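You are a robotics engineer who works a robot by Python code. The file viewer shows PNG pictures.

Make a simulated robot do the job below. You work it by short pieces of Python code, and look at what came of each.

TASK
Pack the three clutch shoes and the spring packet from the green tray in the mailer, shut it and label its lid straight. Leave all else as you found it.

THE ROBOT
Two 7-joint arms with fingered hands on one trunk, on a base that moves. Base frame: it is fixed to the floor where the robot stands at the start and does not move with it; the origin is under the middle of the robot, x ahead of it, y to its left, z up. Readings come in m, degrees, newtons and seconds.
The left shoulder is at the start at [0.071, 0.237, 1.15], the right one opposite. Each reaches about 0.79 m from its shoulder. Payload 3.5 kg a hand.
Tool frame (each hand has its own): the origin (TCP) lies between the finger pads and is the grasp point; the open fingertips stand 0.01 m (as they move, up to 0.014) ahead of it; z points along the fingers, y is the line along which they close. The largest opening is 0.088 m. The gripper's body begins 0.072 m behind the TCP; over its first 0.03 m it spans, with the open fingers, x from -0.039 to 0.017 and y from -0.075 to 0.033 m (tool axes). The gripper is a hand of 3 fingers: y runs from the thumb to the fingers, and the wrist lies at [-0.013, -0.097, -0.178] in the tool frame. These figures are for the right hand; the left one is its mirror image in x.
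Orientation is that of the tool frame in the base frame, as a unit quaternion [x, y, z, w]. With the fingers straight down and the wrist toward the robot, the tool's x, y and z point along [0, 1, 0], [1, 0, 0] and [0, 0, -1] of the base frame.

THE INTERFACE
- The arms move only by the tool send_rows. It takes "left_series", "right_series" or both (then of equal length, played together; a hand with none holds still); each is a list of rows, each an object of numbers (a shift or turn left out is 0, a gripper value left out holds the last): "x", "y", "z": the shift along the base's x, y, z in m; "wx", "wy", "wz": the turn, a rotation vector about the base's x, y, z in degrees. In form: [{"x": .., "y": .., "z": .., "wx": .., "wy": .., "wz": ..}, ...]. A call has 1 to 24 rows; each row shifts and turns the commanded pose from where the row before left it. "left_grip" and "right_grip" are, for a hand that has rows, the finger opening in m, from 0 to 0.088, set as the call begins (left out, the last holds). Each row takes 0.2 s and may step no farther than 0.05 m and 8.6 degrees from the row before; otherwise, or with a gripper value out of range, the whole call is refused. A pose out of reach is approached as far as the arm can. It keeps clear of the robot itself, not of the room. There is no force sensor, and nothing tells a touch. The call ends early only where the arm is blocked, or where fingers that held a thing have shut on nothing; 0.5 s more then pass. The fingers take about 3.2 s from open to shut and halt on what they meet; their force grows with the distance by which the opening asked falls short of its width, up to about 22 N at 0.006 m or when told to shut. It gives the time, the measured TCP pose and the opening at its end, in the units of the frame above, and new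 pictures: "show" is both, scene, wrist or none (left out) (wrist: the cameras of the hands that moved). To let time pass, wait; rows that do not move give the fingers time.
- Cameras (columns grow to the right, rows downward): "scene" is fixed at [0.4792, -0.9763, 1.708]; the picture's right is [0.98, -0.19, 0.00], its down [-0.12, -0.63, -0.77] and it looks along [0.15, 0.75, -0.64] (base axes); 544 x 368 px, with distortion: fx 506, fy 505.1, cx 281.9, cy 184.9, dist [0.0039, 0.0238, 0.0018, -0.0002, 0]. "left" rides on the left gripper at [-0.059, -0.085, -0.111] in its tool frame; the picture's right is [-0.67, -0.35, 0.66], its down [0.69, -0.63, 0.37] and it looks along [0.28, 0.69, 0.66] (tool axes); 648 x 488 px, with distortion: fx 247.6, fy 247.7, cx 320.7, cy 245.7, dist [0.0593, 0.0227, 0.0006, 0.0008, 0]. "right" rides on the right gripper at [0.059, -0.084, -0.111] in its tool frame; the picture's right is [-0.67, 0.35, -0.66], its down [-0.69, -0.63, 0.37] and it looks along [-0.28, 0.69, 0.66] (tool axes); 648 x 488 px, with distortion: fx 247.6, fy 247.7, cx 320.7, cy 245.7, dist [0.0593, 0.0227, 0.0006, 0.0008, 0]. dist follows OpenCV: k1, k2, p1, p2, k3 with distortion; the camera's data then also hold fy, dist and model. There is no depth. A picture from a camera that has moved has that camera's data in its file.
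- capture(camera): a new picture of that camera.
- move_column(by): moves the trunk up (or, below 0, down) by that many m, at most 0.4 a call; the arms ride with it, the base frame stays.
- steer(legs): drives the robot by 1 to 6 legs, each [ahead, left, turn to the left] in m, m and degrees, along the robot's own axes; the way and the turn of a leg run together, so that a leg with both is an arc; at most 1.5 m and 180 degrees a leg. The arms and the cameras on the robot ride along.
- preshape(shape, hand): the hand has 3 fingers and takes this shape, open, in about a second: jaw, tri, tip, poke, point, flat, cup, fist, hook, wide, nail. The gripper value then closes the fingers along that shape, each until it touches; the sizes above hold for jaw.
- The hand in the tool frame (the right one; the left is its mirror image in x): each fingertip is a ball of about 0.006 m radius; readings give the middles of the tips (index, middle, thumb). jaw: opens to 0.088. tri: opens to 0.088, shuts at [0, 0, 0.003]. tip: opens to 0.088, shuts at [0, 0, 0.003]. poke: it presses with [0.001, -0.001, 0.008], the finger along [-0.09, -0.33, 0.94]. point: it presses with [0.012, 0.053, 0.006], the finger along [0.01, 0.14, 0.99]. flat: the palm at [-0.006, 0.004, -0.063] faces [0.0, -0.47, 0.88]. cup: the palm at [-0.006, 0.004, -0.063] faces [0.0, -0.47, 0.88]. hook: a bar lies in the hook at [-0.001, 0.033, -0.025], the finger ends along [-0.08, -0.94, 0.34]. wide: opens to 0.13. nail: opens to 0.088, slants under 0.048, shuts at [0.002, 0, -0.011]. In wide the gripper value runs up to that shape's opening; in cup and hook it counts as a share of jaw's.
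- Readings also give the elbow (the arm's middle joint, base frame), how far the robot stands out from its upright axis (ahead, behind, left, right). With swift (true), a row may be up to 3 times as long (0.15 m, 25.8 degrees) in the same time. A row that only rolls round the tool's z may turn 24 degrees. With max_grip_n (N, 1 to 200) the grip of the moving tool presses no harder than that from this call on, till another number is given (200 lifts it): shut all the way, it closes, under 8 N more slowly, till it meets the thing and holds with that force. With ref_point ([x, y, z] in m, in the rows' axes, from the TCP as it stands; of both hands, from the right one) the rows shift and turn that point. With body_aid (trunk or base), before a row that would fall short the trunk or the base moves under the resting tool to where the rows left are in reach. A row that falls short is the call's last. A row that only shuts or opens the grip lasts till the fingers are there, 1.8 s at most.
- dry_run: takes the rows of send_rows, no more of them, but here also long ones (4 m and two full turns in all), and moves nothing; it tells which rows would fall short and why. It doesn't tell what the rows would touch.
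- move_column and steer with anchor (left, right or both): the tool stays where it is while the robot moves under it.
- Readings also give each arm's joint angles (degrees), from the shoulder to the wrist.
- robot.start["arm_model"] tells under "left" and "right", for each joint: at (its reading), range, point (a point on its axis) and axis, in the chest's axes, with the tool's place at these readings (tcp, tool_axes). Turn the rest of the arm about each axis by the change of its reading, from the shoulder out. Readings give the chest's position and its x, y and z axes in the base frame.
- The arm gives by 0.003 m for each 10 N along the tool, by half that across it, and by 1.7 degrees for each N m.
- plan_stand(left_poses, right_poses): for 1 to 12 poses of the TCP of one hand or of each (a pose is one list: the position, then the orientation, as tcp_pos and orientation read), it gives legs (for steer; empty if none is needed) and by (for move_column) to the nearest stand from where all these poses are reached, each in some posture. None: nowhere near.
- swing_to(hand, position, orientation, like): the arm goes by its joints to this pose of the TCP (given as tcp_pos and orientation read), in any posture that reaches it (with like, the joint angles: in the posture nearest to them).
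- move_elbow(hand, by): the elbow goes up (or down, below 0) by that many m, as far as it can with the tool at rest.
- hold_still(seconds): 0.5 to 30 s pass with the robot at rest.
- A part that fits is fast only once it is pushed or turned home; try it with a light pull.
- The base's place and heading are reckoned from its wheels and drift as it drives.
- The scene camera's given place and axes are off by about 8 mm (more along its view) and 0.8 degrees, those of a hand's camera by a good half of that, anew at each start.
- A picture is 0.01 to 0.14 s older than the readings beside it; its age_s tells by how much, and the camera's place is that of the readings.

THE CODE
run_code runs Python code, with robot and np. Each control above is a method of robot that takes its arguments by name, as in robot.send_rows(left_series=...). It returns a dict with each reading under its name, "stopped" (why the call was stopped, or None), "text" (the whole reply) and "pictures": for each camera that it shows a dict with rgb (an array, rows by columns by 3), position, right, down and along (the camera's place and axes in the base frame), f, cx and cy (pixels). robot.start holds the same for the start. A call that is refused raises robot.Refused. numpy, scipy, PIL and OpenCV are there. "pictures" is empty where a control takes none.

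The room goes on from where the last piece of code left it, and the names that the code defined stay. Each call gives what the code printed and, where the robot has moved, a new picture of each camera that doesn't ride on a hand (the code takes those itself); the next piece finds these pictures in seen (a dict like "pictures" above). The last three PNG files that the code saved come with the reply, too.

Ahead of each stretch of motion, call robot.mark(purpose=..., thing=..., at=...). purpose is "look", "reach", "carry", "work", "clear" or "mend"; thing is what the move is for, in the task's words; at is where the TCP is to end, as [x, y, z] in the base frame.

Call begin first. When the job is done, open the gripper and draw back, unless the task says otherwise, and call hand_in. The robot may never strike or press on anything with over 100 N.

Request:
begin()

```text
The code runs in /workdir/runs/start0.
clock: 0.0
left_tcp_pos: [0.5554, 0.0777, 1.0373]
left_orientation: [0.707, 0.707, 0.0, -0.001]
left_opening: 0.0878
left_shape: jaw
left_fingertips: [[-0.0054, 0.0497, 0.0018], [0.0086, 0.0502, 0.0033], [-0.0004, -0.05, 0.0001]]
left_joint angles: [62.2, -11.9, 6.2, 101.6, 44.5, -152.4, 69.5]
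left_elbow: [0.2974, 0.1273, 0.9834]
right_tcp_pos: [0.3567, -0.3541, 1.0222]
right_orientation: [0.707, 0.707, -0.001, -0.001]
right_opening: 0.0874
right_shape: jaw
right_fingertips: [[0.0051, 0.0491, 0.0022], [-0.0094, 0.0496, 0.0029], [0.0, -0.0499, 0.0012]]
right_joint angles: [-12.4, 82.9, 37.3, 141.3, 102.1, -94.2, 73.1]
right_elbow: [0.0412, -0.5448, 1.1185]
trunk travel left (down, up): [-0.224, 0.231]
robot x, y, heading: [0.0002, -0.0019, 0.2]
stands out: [0.619, 0.255, 0.315, 0.612]
chest position: [0.0149, -0.002, 1.1463]
chest axes: [[0.9896, 0.0002, -0.1435], [0.0, 1.0, 0.0017], [0.1435, -0.0017, 0.9896]]
at 0 s; pictures: scene
```

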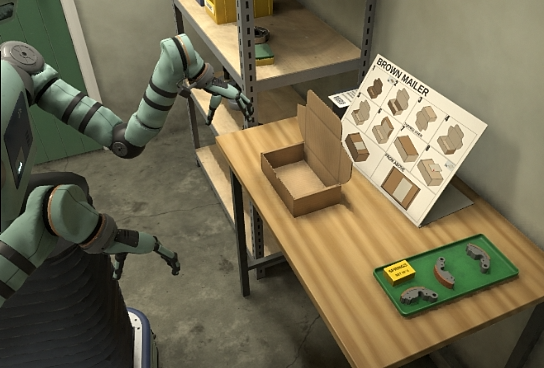

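```python
import numpy as np, cv2
from PIL import Image
print(robot.start.keys())
print(robot.start['arm_model'])
P={}
for c in ['scene','left','right']:
    r=robot.capture(camera=c)
    P[c]=r['pictures'][c]
    print({k:v for k,v in P[c].items() if k!='rgb'})
Image.fromarray(P['scene']['rgb']).resize((1632,1104),Image.LANCZOS).save('s.png')
Image.fromarray(P['left']['rgb']).resize((1296,976),Image.LANCZOS).save('l.png')
Image.fromarray(P['right']['rgb']).resize((1296,976),Image.LANCZOS).save('r.png')
```

```text
dict_keys(['stopped', 'text', 'clock', 'left_tcp_pos', 'left_orientation', 'left_opening', 'left_shape', 'left_fingertips', 'left_joint angles', 'left_elbow', 'right_tcp_pos', 'right_orientation', 'right_opening', 'right_shape', 'right_fingertips', 'right_joint angles', 'right_elbow', 'trunk travel left (down, up)', 'robot x, y, heading', 'stands out', 'chest position', 'chest axes', 'pictures', 'arm_model'])
{'left': {'at': [62.25, -11.88, 6.24, 101.57, 44.47, -152.42, 69.55], 'range': [[-66.0, 170.0], [-23.0, 147.0], [-147.0, 147.0], [2.0, 144.0], [-164.0, 164.0], [-164.0, 164.0], [-172.0, 172.0]], 'point': [[0.0371, 0.1749, 0.0006], [0.0547, 0.2392, 0.0107], [0.1247, 0.208, -0.0372], [0.3026, 0.1307, -0.1244], [0.3588, 0.1119, -0.0489], [0.4252, 0.0947, 0.133], [0.4643, 0.0946, 0.0943]], 'axis': [[0.0005, -0.9558, -0.2939], [0.4635, -0.2602, 0.847], [-0.7747, 0.345, 0.5299], [-0.3772, -0.9248, 0.0507], [-0.3419, 0.0882, -0.9356], [-0.9262, -0.3028, -0.2247], [-0.7112, 0.0018, 0.703]], 'slides': [False, False, False, False, False, False, False], 'tcp': [0.5469, 0.0817, -0.0289], 'tool_axes': [[0.0003, 1.0, -0.0022], [0.9895, 0.0, 0.1449], [0.1449, -0.0023, -0.9894]]}, 'right': {'at': [-12.42, 82.94, 37.34, 141.28, 102.14, -94.19, 73.1], 'range': [[-66.0, 170.0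], [-23.0, 147.0], [-147.0, 147.0], [2.0, 144.0], [-164.0, 164.0], [-164.0, 164.0], [-172.0, 172.0]], 'point': [[0.037, -0.1711, 0.0012], [0.0327, -0.2383, 0.0017], [0.0247, -0.3278, -0.0084], [0.0319, -0.5401, -0.0197], [0.108, -0.4976, 0.0204], [0.2301, -0.3631, 0.0896], [0.2692, -0.3632, 0.0509]], 'axis': [[-0.001, -0.9548, 0.2971], [-0.9771, 0.0641, 0.2029], [-0.0883, -0.9897, -0.1124], [-0.4387, -0.0627, 0.8964], [0.6282, 0.6919, 0.3558], [0.9381, -0.2514, 0.2383], [0.7113, -0.0019, -0.7029]], 'slides': [False, False, False, False, False, False, False], 'tcp': [0.3517, -0.3508, -0.0723], 'tool_axes': [[0.0002, 1.0, -0.0025], [0.9894, 0.0002, 0.145], [0.145, -0.0025, -0.9894]]}}
{'position': array([ 0.4792, -0.9763,  1.708 ]), 'right': array([ 0.9818, -0.1897,  0.    ]), 'down': array([-0.1217, -0.63  , -0.767 ]), 'along': array([ 0.1455,  0.753 , -0.6417]), 'f': 506.0, 'cx': 281.9, 'cy': 184.9, 'fy': 505.1, 'dist': array([ 0.0039,  0.0238,  0.0018, -0.0002,  0.    ]), 'model': 'radial', 'age_s': 0.095}
{'position': array([0.4711, 0.0172, 1.1483]), 'right': array([-0.35  , -0.6691, -0.6556]), 'down': array([-0.6305,  0.6858, -0.3635]), 'along': array([ 0.6928,  0.2862, -0.6619]), 'f': 247.6, 'cx': 320.7, 'cy': 245.7, 'fy': 247.7, 'dist': array([0.0593, 0.0227, 0.0006, 0.0008, 0.    ]), 'model': 'radial', 'age_s': 0.041}
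{'position': array([ 0.2717, -0.2958,  1.1323]), 'right': array([ 0.3492, -0.6707,  0.6545]), 'down': array([-0.631 , -0.6846, -0.3649]), 'along': array([ 0.6927, -0.2856, -0.6623]), 'f': 247.6, 'cx': 320.7, 'cy': 245.7, 'fy': 247.7, 'dist': array([0.0593, 0.0227, 0.0006, 0.0008, 0.    ]), 'model': 'radial', 'age_s': 0.031}
at 0 s; pictures: s.png, l.png, r.png
```

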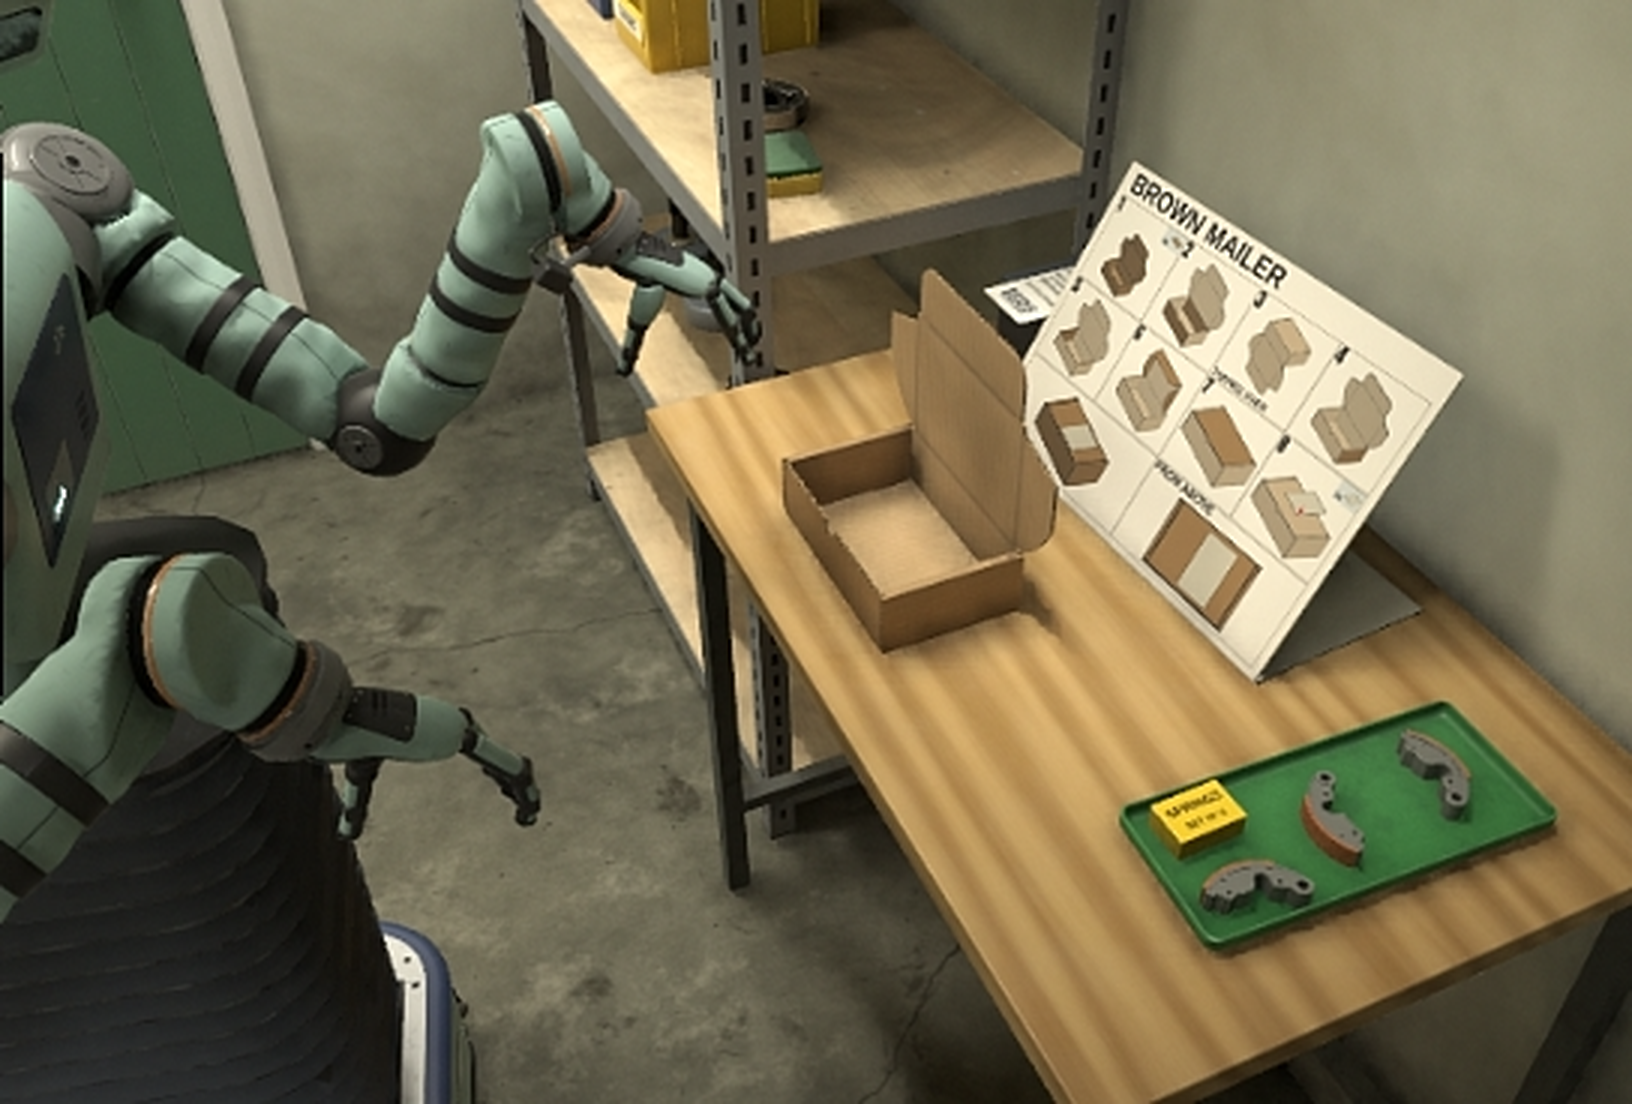

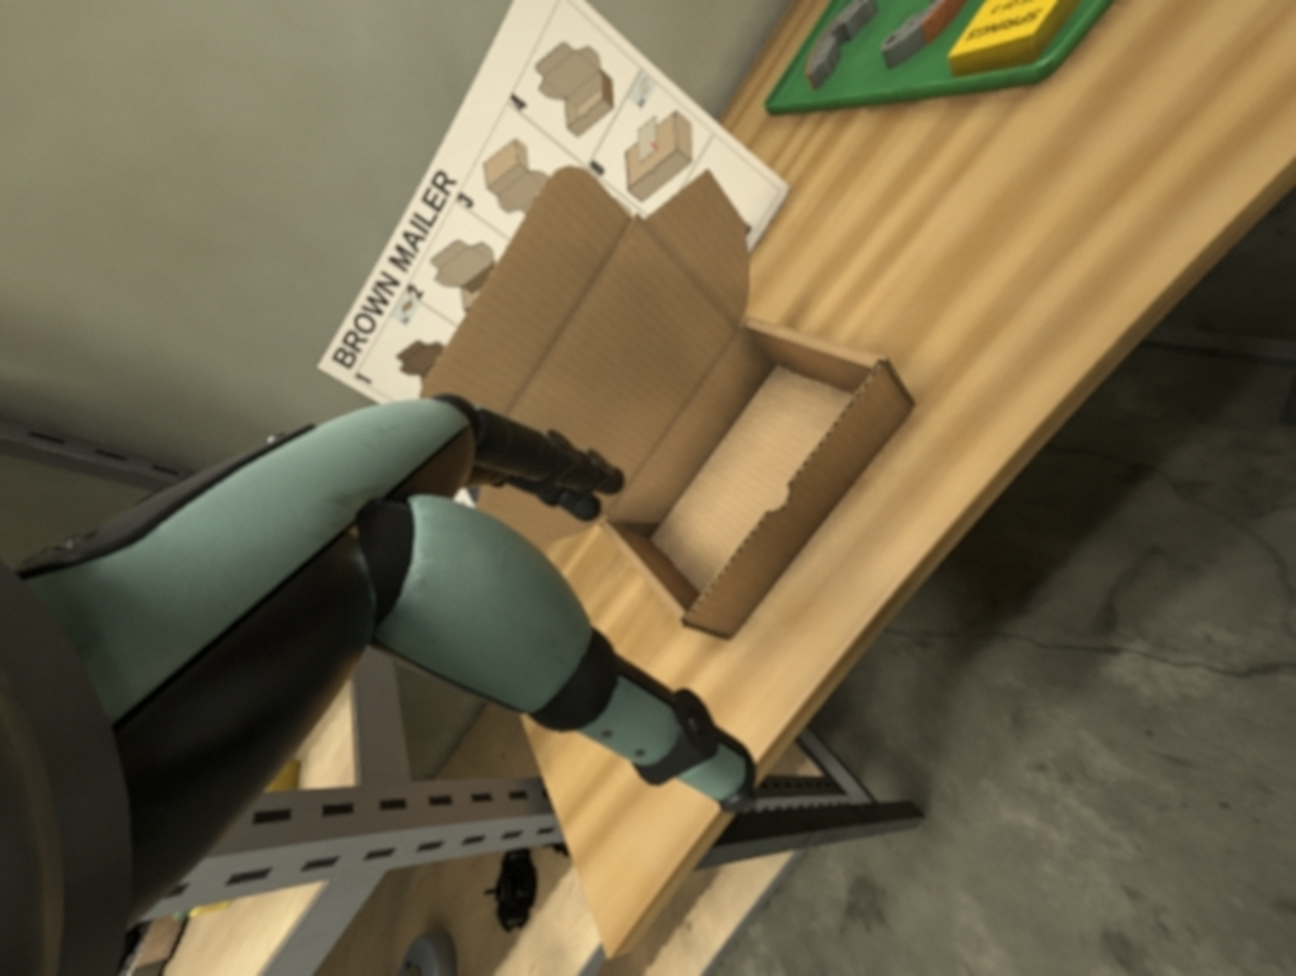

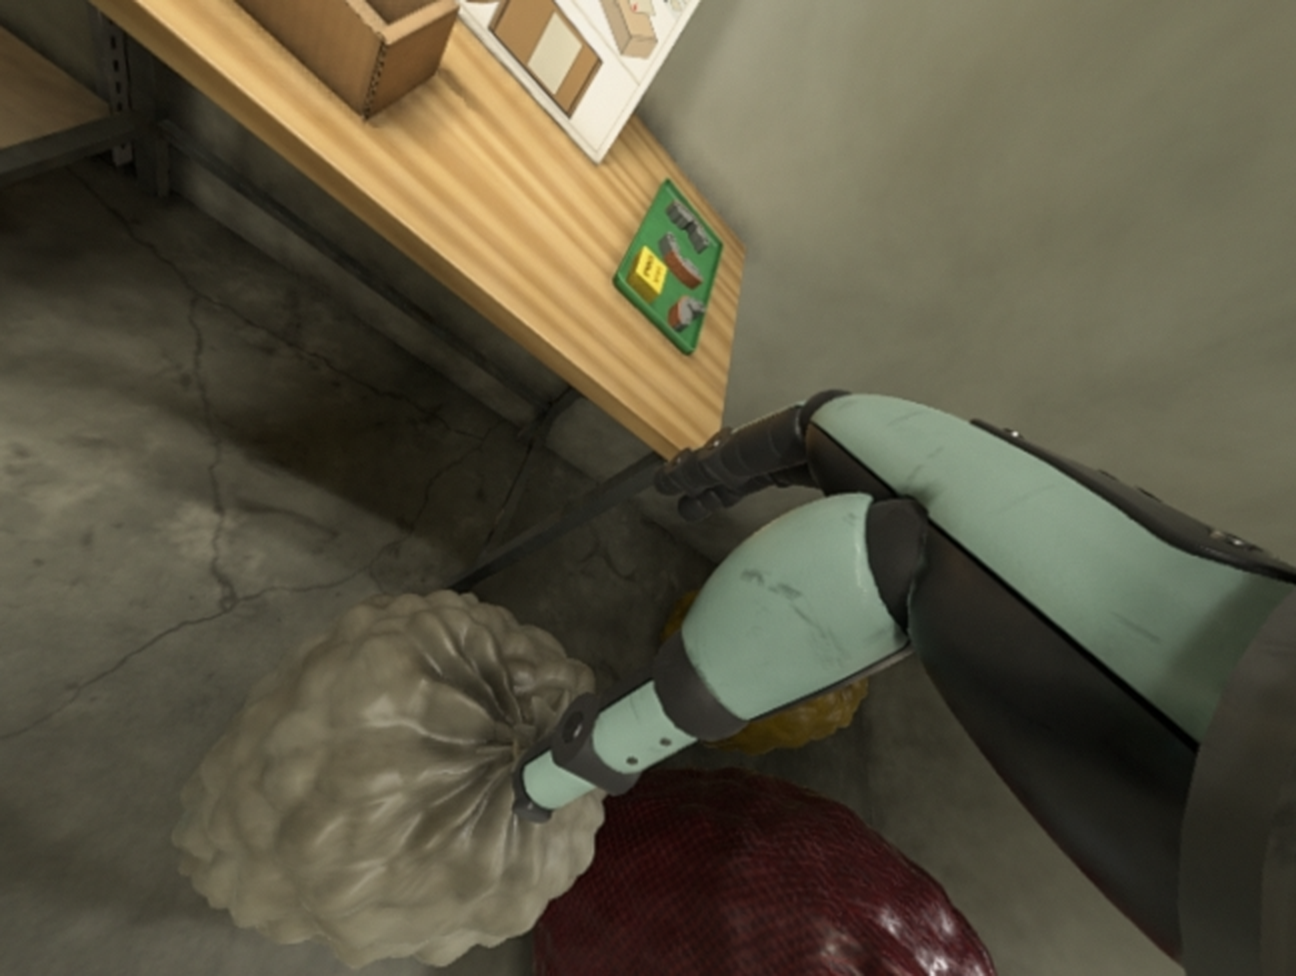

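```python
def cap(c,n=1):
    ps=[robot.capture(camera=c)['pictures'][c] for i in range(n)]
    p=dict(ps[-1]); p['rgb']=np.mean([q['rgb'].astype(float) for q in ps],0).round().astype(np.uint8); p['rgbf']=np.mean([q['rgb'].astype(float) for q in ps],0)
    return p
def Kof(p): return np.array([[p['f'],0,p['cx']],[0,p.get('fy',p['f']),p['cy']],[0,0,1.]])
def Rof(p): return np.array([p['right'],p['down'],p['along']],float)
def ray(p,uv):
    x=cv2.undistortPoints(np.array([[uv]],float),Kof(p),np.array(p['dist']))[0,0]
    d=Rof(p).T@np.array([x[0],x[1],1]); return np.array(p['position']),d/np.linalg.norm(d)
def onz(p,uv,z):
    o,d=ray(p,uv); return o+d*(z-o[2])/d[2]
def proj(p,X):
    X=np.atleast_2d(np.array(X,float)); Y=(X-p['position'])@Rof(p).T
    return cv2.projectPoints(Y,np.zeros(3),np.zeros(3),Kof(p),np.array(p['dist']))[0][:,0]
def tri(*obs):
    A=np.zeros((3,3));b=np.zeros(3);rs=[]
    for p,uv in obs:
        o,d=ray(p,uv);M=np.eye(3)-np.outer(d,d);A+=M;b+=M@o;rs.append((o,M))
    X=np.linalg.solve(A,b); return X,[round(float(np.linalg.norm(M@(X-o))),4) for o,M in rs]
def crop(p,box,s,name,grid=True,gain=1.0,pts=None,step=None):
    x0,y0,x1,y1=box
    im=p['rgb'][y0:y1,x0:x1].astype(float)*gain
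    im=cv2.resize(im.clip(0,255).astype(np.uint8),None,fx=s,fy=s,interpolation=cv2.INTER_CUBIC)
    im=np.ascontiguousarray(im)
    if grid:
        st=step or (10 if s>=6 else 20)
        for x in range((x0//st+1)*st,x1,st):
            X=int((x-x0+.5)*s); cv2.line(im,(X,0),(X,8),(0,255,255),1); cv2.putText(im,str(x),(X-12,20),0,0.4,(0,255,255),1)
            for y in range((y0//st+1)*st,y1,st):
                cv2.circle(im,(X,int((y-y0+.5)*s)),1,(0,255,255),-1)
        for y in range((y0//st+1)*st,y1,st):
            Y=int((y-y0+.5)*s); cv2.line(im,(0,Y),(8,Y),(0,255,255),1); cv2.putText(im,str(y),(10,Y+4),0,0.4,(0,255,255),1)
    if pts is not None:
        for u,v in pts: cv2.circle(im,(int((u-x0+.5)*s),int((v-y0+.5)*s)),3,(255,0,255),1)
    Image.fromarray(im).save(name); return im
np.set_printoptions(precision=4,suppress=True)
S0=cap('scene',12);L0=cap('left',6);R0=cap('right',6)
crop(S0,(320,45,500,235),7,'a.png')
crop(S0,(245,75,375,230),8,'b.png')
crop(S0,(365,225,530,325),8,'c.png')
print(robot.capture(camera='scene')['text'])
```

```text
taken
at 0 s; pictures: a.png, b.png, c.png
```

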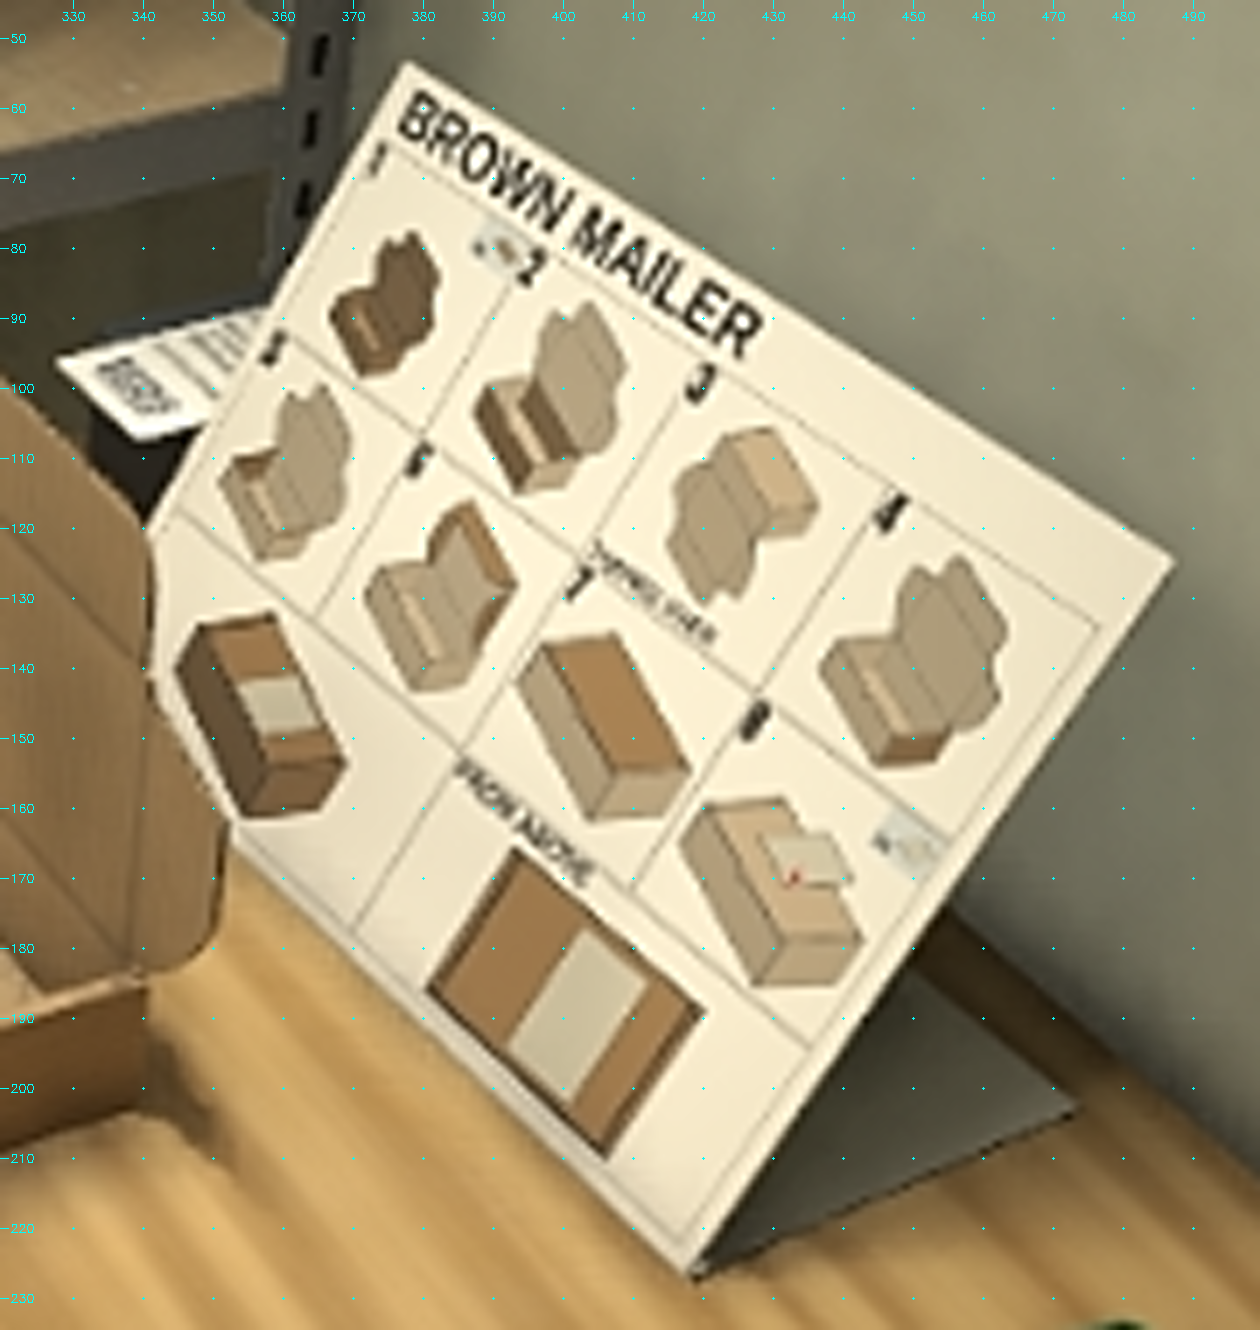

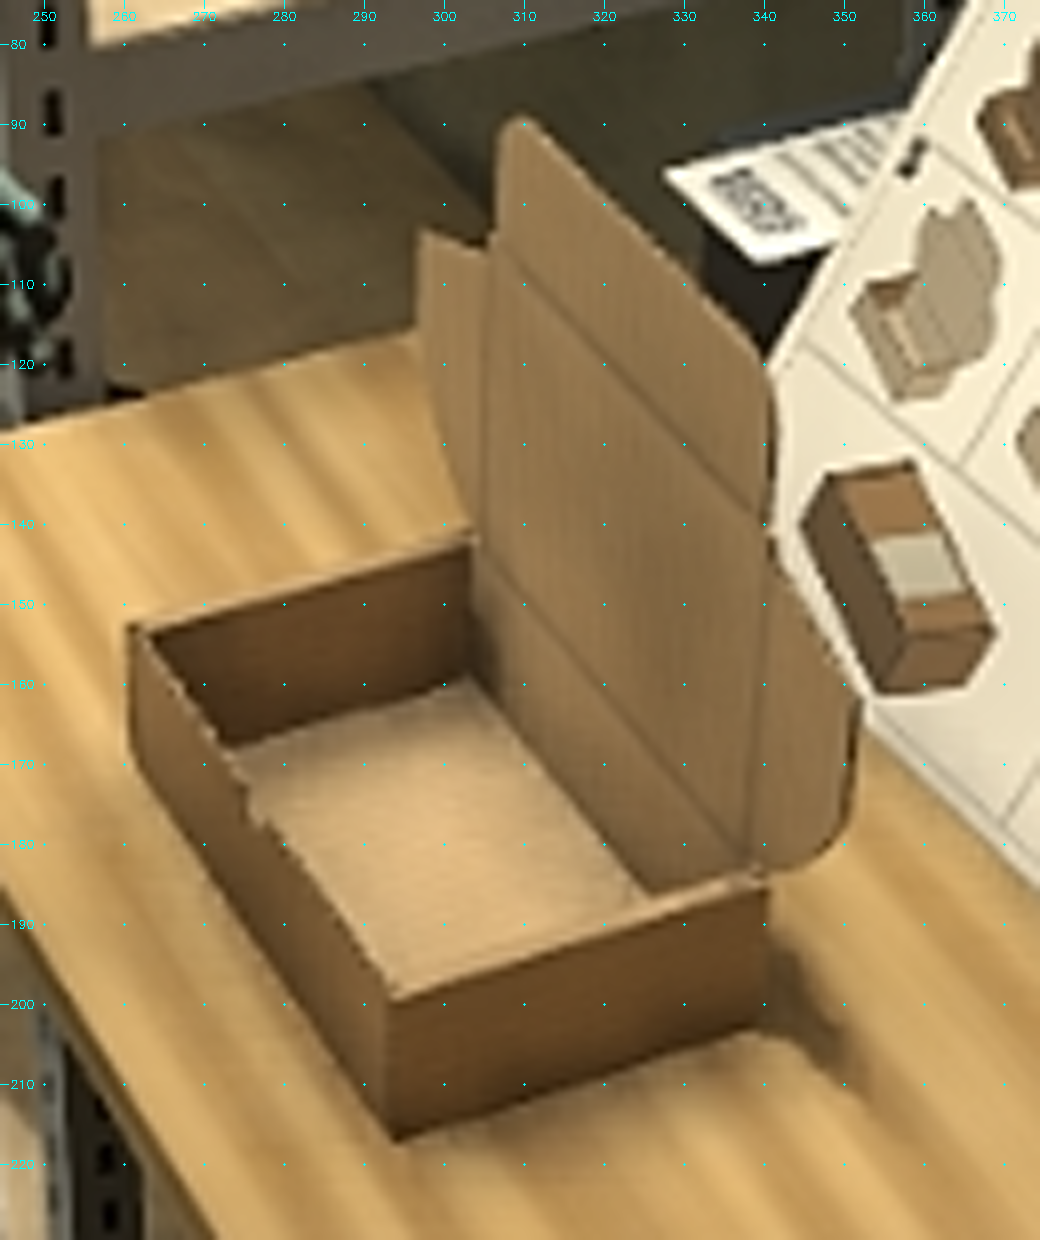

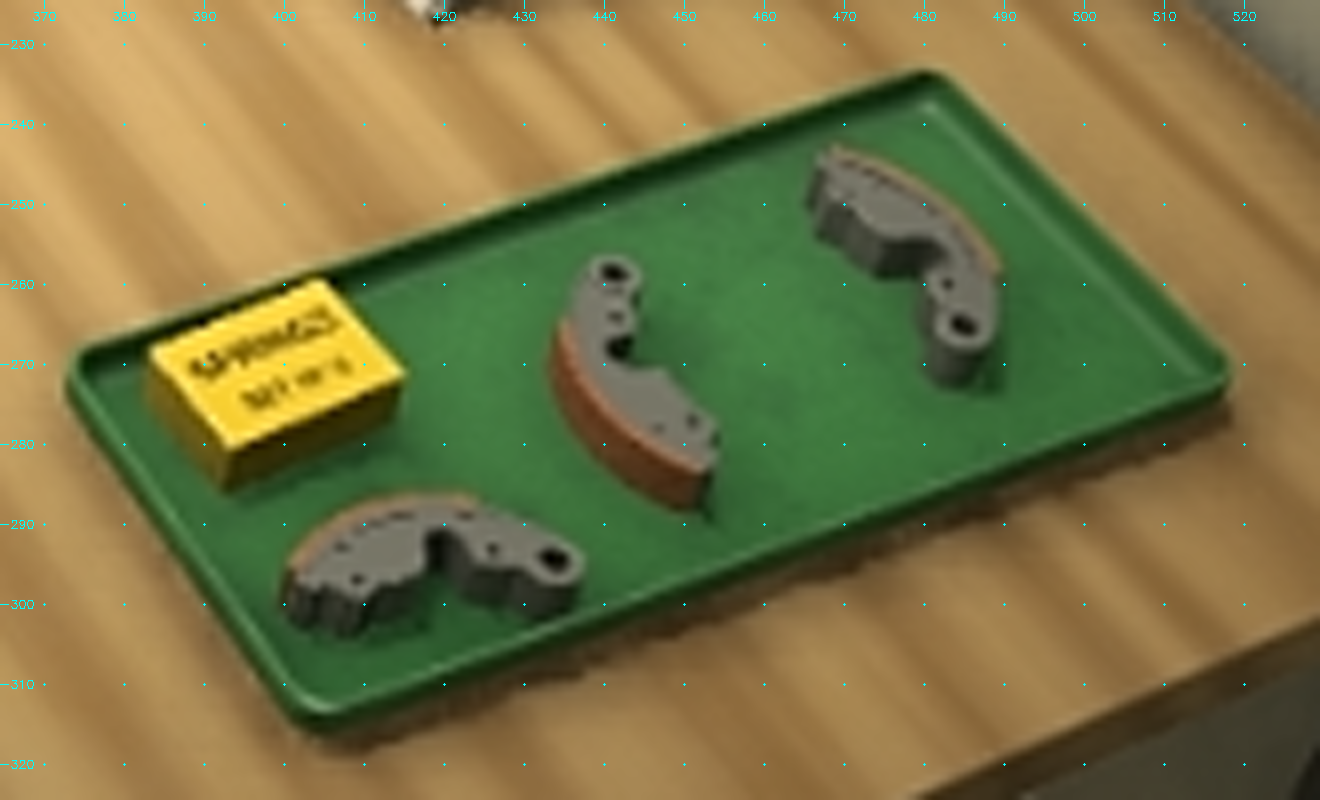

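```python
crop(L0,(140,0,480,340),4,'a.png')
crop(R0,(100,0,400,200),5,'b.png')
crop(L0,(370,0,570,80),7,'c.png')
```

```text
at 0 s; pictures: a.png, b.png, c.png
```

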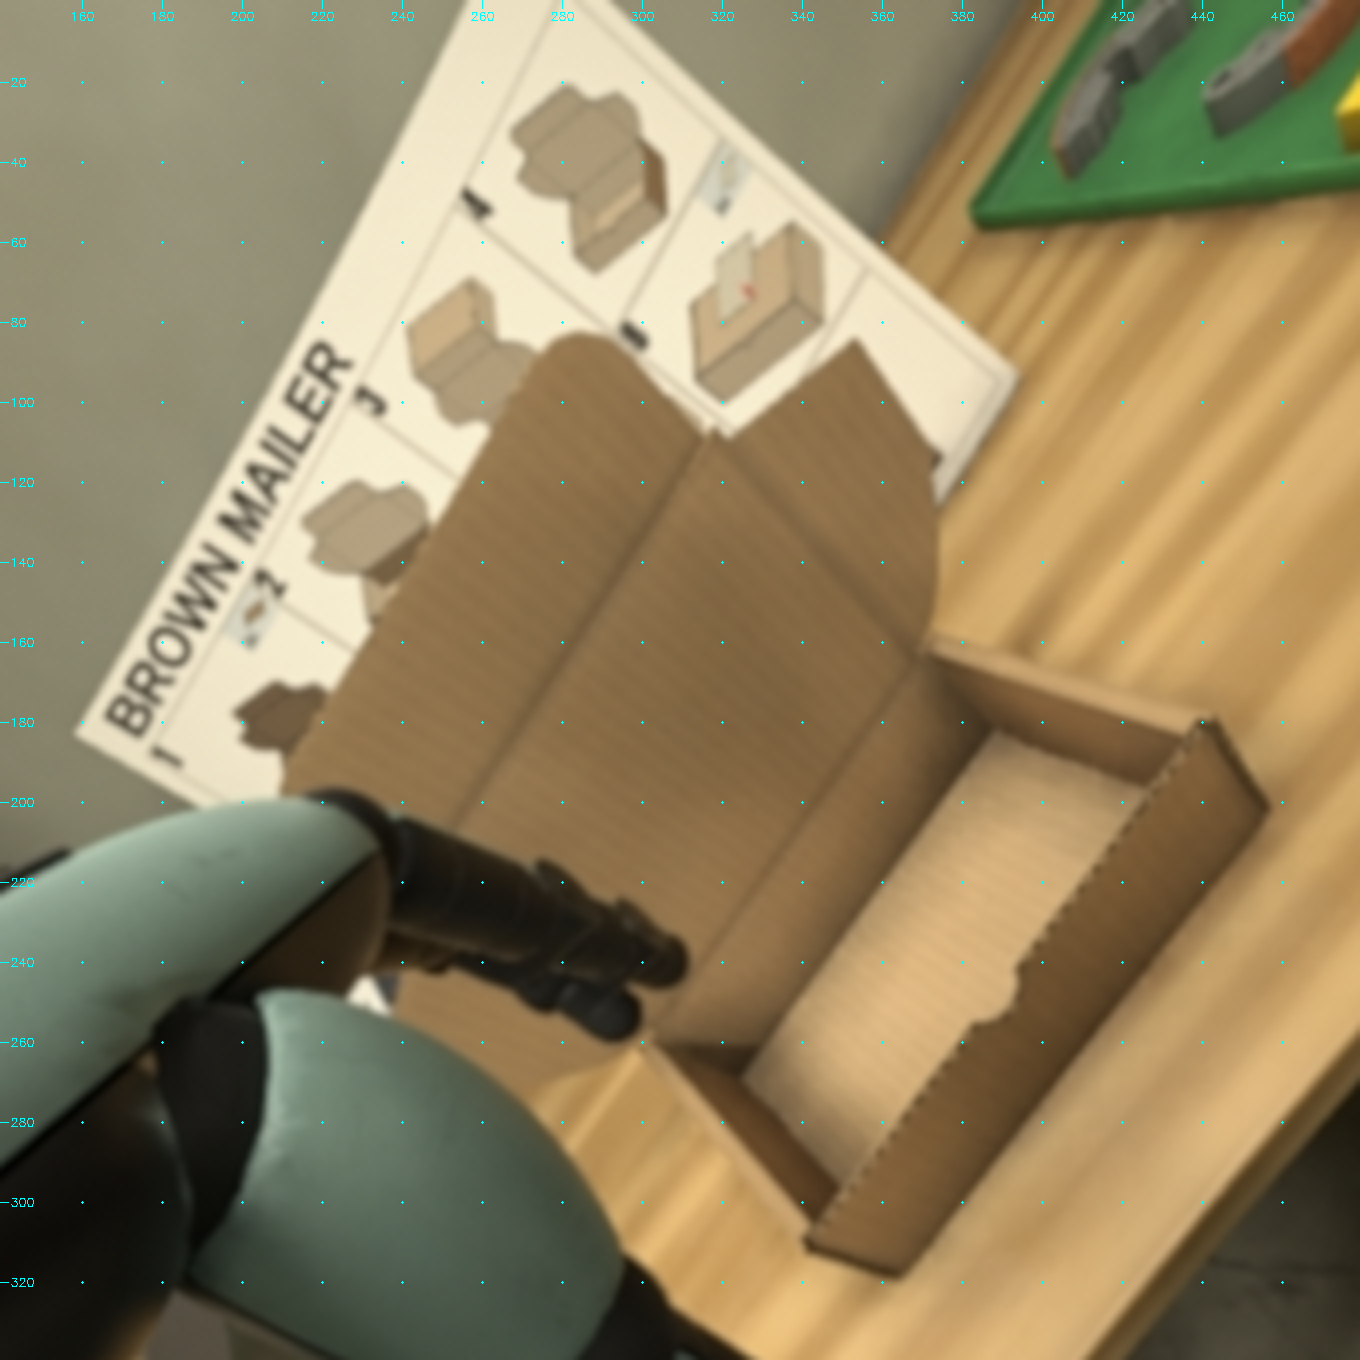

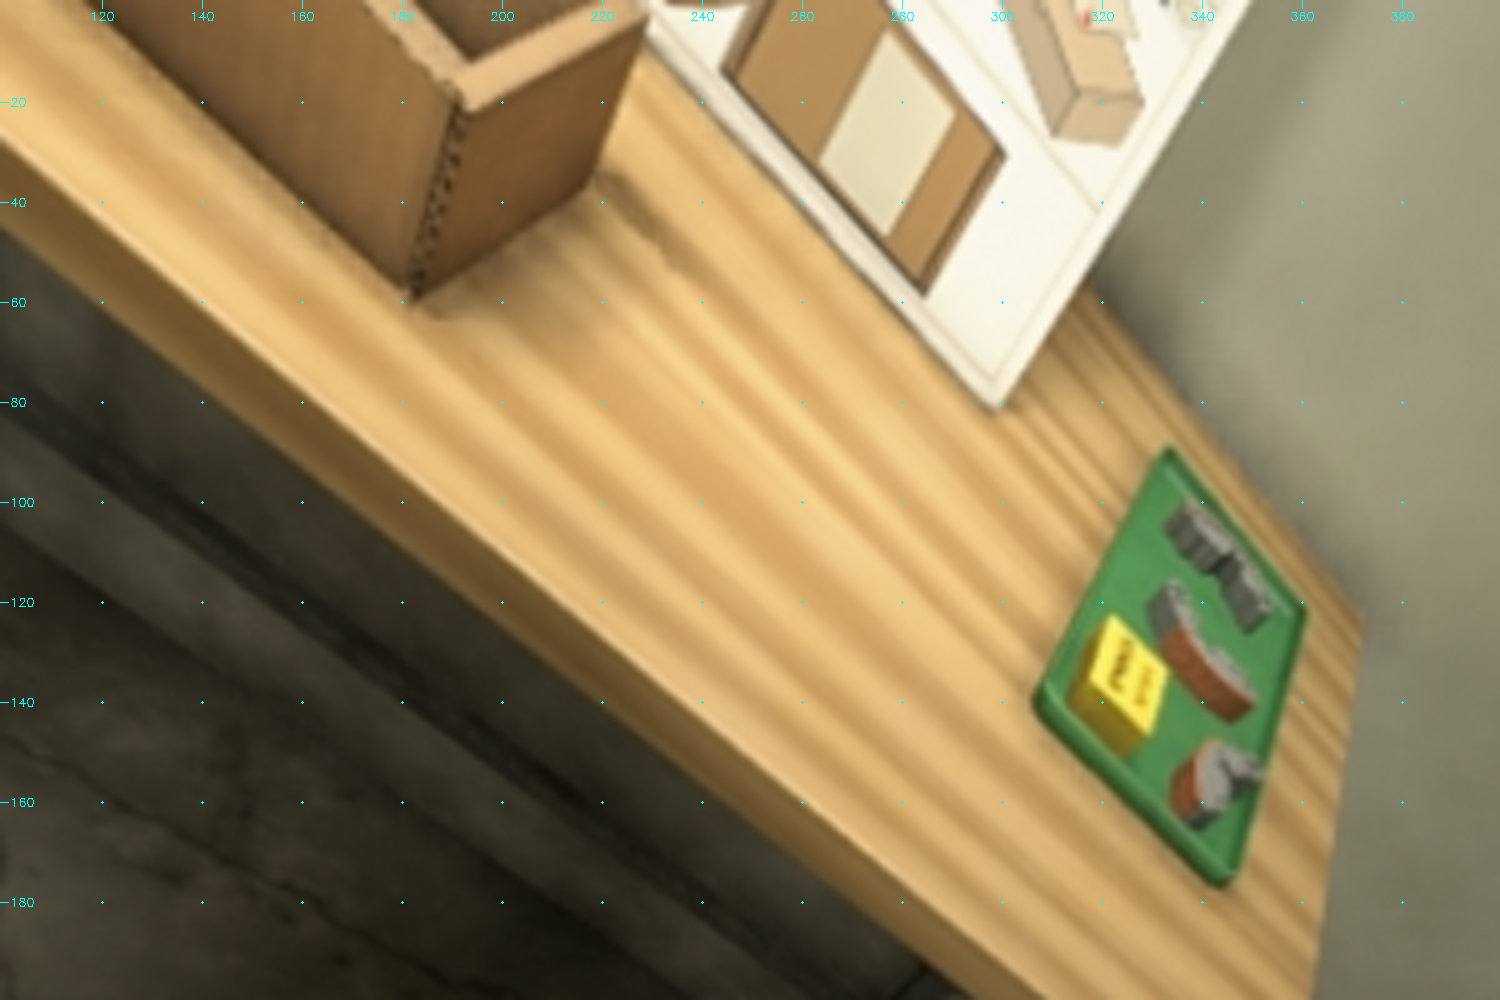

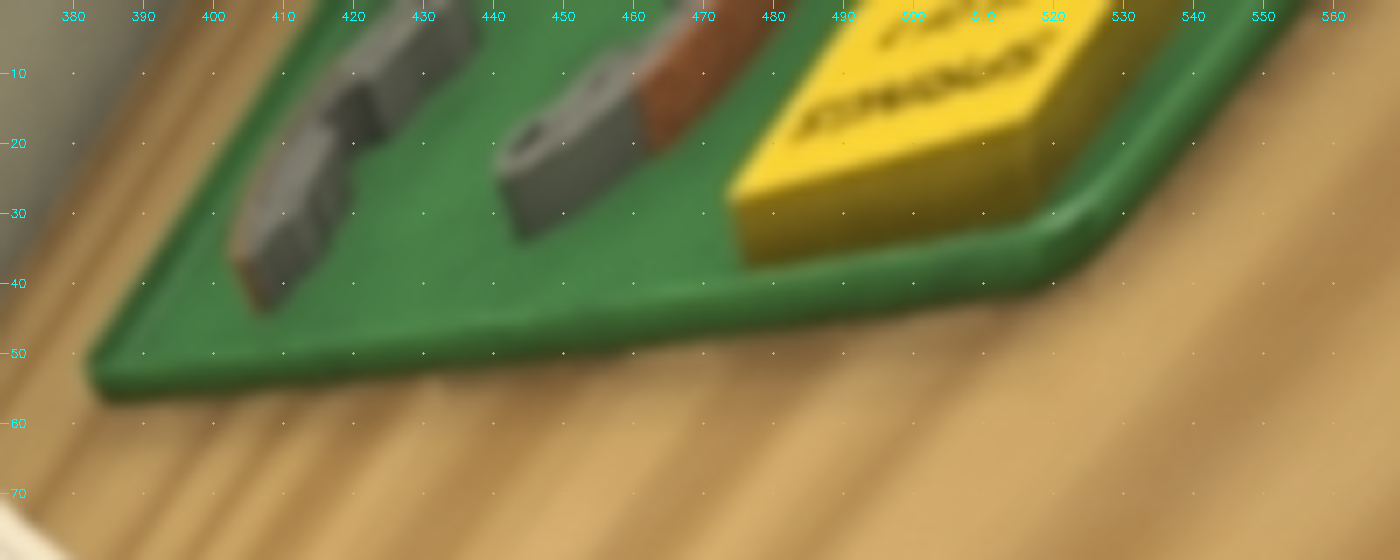

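```python
pts={
'box FR bottom':[(S0,(294,217.3)),(L0,(456.5,201.5)),(R0,(182.3,59.7))],
'box FR top':[(S0,(293,199.3)),(L0,(442.5,178.7)),(R0,(191.5,20.5))],
'box FL top':[(S0,(260.6,152.6)),(L0,(340.5,311))],
'box FL bottom':[(S0,(261.3,169.5)),(L0,(364,319))],
'box BR top':[(S0,(340.5,185)),(L0,(373,158)),(R0,(229.5,2.5))],
'box BR bottom':[(S0,(339.5,203)),(R0,(217,36.5))],
'box BL top':[(S0,(303,140.5)),(L0,(299,261))],
'box BL in bottom':[(S0,(303,159.3)),(L0,(325,269))],
'lid R top':[(S0,(340.7,141)),(L0,(317.5,107))],
'dust R tip':[(S0,(352.5,162)),(L0,(353.2,84))],
'notch':[(S0,(275.3,176.5)),(L0,(391.5,251))],
'sign TL':[(S0,(377.5,53.2)),(L0,(158,183))],
'sign BR':[(S0,(418,227)),(L0,(394.5,93)),(R0,(298.7,82))],
'pkt far left':[(S0,(404.7,259.3)),(L0,(473.5,28)),(R0,(322.3,122.3))],
'pkt near left':[(S0,(383,268)),(L0,(516.5,16)),(R0,(316.7,134))],
'pkt near right':[(S0,(393,280.7)),(R0,(329.3,146.5))],
'pkt far right':[(S0,(415.3,271.3)),(R0,(333.7,134))],
'table FL':[(S0,(215.5,137)),(L0,(304,478))],
'pic BR':[(S0,(406,210)),(R0,(284.3,58.7))],
'pic TR':[(S0,(420.3,189)),(R0,(300.8,30.5))],
'pic BL':[(S0,(380.3,185.7)),(R0,(244,13.7))],
'red':[(S0,(433,170)),(L0,(326.7,72.3)),(R0,(316.7,3.3))],
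}
T={}
for k,o in pts.items():
    T[k],e=tri(*o); print(k,T[k],e)
```

```text
box FR bottom [ 0.6907 -0.0523  0.8057] [0.0012, 0.0019, 0.0016]
box FR top [ 0.6874 -0.0519  0.8692] [0.0014, 0.0021, 0.001]
box FL top [0.639  0.1564 0.8723] [0.0023, 0.0023]
box FL bottom [0.6398 0.1582 0.8104] [0.0023, 0.0023]
box BR top [ 0.8185 -0.0227  0.8697] [0.0012, 0.0013, 0.002]
box BR bottom [ 0.8195 -0.0229  0.8066] [0.001, 0.001]
box BL top [0.7652 0.1833 0.8775] [0.0012, 0.0012]
box BL in bottom [0.7654 0.1761 0.8151] [0.0011, 0.0011]
lid R top [ 0.8116 -0.0095  1.0004] [0.0001, 0.0001]
dust R tip [ 0.8277 -0.0625  0.9734] [0.0001, 0.0001]
notch [0.6615 0.0532 0.8642] [0.0018, 0.0018]
sign TL [0.9996 0.2868 1.0735] [0.0018, 0.0018]
sign BR [ 0.9865 -0.152   0.8103] [0.0018, 0.0008, 0.0024]
pkt far left [ 0.9036 -0.2645  0.8312] [0.0017, 0.0012, 0.0022]
pkt near left [ 0.8459 -0.2779  0.8305] [0.0009, 0.0006, 0.0006]
pkt near right [ 0.855  -0.3176  0.8309] [0.0011, 0.0011]
pkt far right [ 0.9119 -0.3043  0.8332] [0.0019, 0.0019]
table FL [0.5266 0.359  0.8026] [0.0028, 0.0028]
pic BR [ 0.9738 -0.0986  0.8218] [0.0019, 0.0019]
pic TR [ 1.0062 -0.0891  0.8797] [0.0019, 0.0019]
pic BL [0.9408 0.0044 0.8233] [0.0023, 0.0023]
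red [ 1.0334 -0.0815  0.9309] [0.0019, 0.0002, 0.0019]
at 0 s; pictures: none, as the robot has not moved
```

```python
def rect(p,O,U,V,ur,vr,res,name=None,gain=1.0,grid=None):
    us=np.arange(ur[0],ur[1],res);vs=np.arange(vr[0],vr[1],res)
    uu,vv=np.meshgrid(us,vs)
    X=np.array(O)+uu[...,None]*np.array(U)+vv[...,None]*np.array(V)
    Y=(X.reshape(-1,3)-p['position'])@Rof(p).T
    x=Y[:,0]/Y[:,2];y=Y[:,1]/Y[:,2];r2=x*x+y*y;k1,k2,p1,p2,k3=p['dist']
    f=1+k1*r2+k2*r2*r2
    xd=x*f+2*p1*x*y+p2*(r2+2*x*x);yd=y*f+p1*(r2+2*y*y)+2*p2*x*y
    mx=(p['f']*xd+p['cx']);my=(p['fy']*yd+p['cy']);mx[Y[:,2]<=0]=-10
    im=cv2.remap((p['rgb']*gain).clip(0,255).astype(np.uint8),mx.reshape(uu.shape).astype(np.float32),my.reshape(uu.shape).astype(np.float32),cv2.INTER_CUBIC)
    if grid:
        for u in np.arange(np.ceil(ur[0]/grid),np.floor(ur[1]/grid)+1)*grid:
            X_=int(round((u-ur[0])/res)); cv2.putText(im,'%d'%round(u*1000),(X_-12,12),0,0.4,(0,255,255),1)
            for v in np.arange(np.ceil(vr[0]/grid),np.floor(vr[1]/grid)+1)*grid:
                Y_=int(round((v-vr[0])/res)); cv2.circle(im,(X_,Y_),1,(0,255,255),-1); cv2.putText(im,'%d'%round(v*1000),(0,Y_+4),0,0.4,(0,255,255),1)
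    if name: Image.fromarray(im).save(name)
    return im
def unit(v): v=np.array(v,float); return v/np.linalg.norm(v)
ZT=0.807
for uv in [(215.5,137),(353,367),(383,367),(543,299),(543,251),(455,175),(296,116)]: print(uv,onz(S0,uv,ZT))
U=unit(T['pic BR']-T['pic BL']);U[2]=0;U=unit(U)
V=T['sign BR']-T['sign TL'];V=unit(V-U*(V@U));print(U,V)
rect(S0,T['sign TL'],U,V,(-0.02,0.44),(-0.02,0.33),0.00035,'a.png',grid=0.05)
rect(S0,[0,0,ZT],[0,-1,0],[-1,0,0],(-0.6,0.6),(-1.35,-0.4),0.001,'b.png',grid=0.1)
crop(S0,(315,75,375,130),16,'c.png',gain=1.0)
```

```text
(215.5, 137) [0.5239 0.3504 0.807 ]
(353, 367) [ 0.7144 -0.4852  0.807 ]
(383, 367) [ 0.7714 -0.4962  0.807 ]
(543, 299) [ 1.1687 -0.4071  0.807 ]
(543, 251) [ 1.2506 -0.2792  0.807 ]
(455, 175) [1.1747 0.0313 0.807 ]
(296, 116) [0.7971 0.4225 0.807 ]
[ 0.3044 -0.9526  0.    ] [-0.4621 -0.1477 -0.8744]
at 0 s; pictures: a.png, b.png, c.png
```

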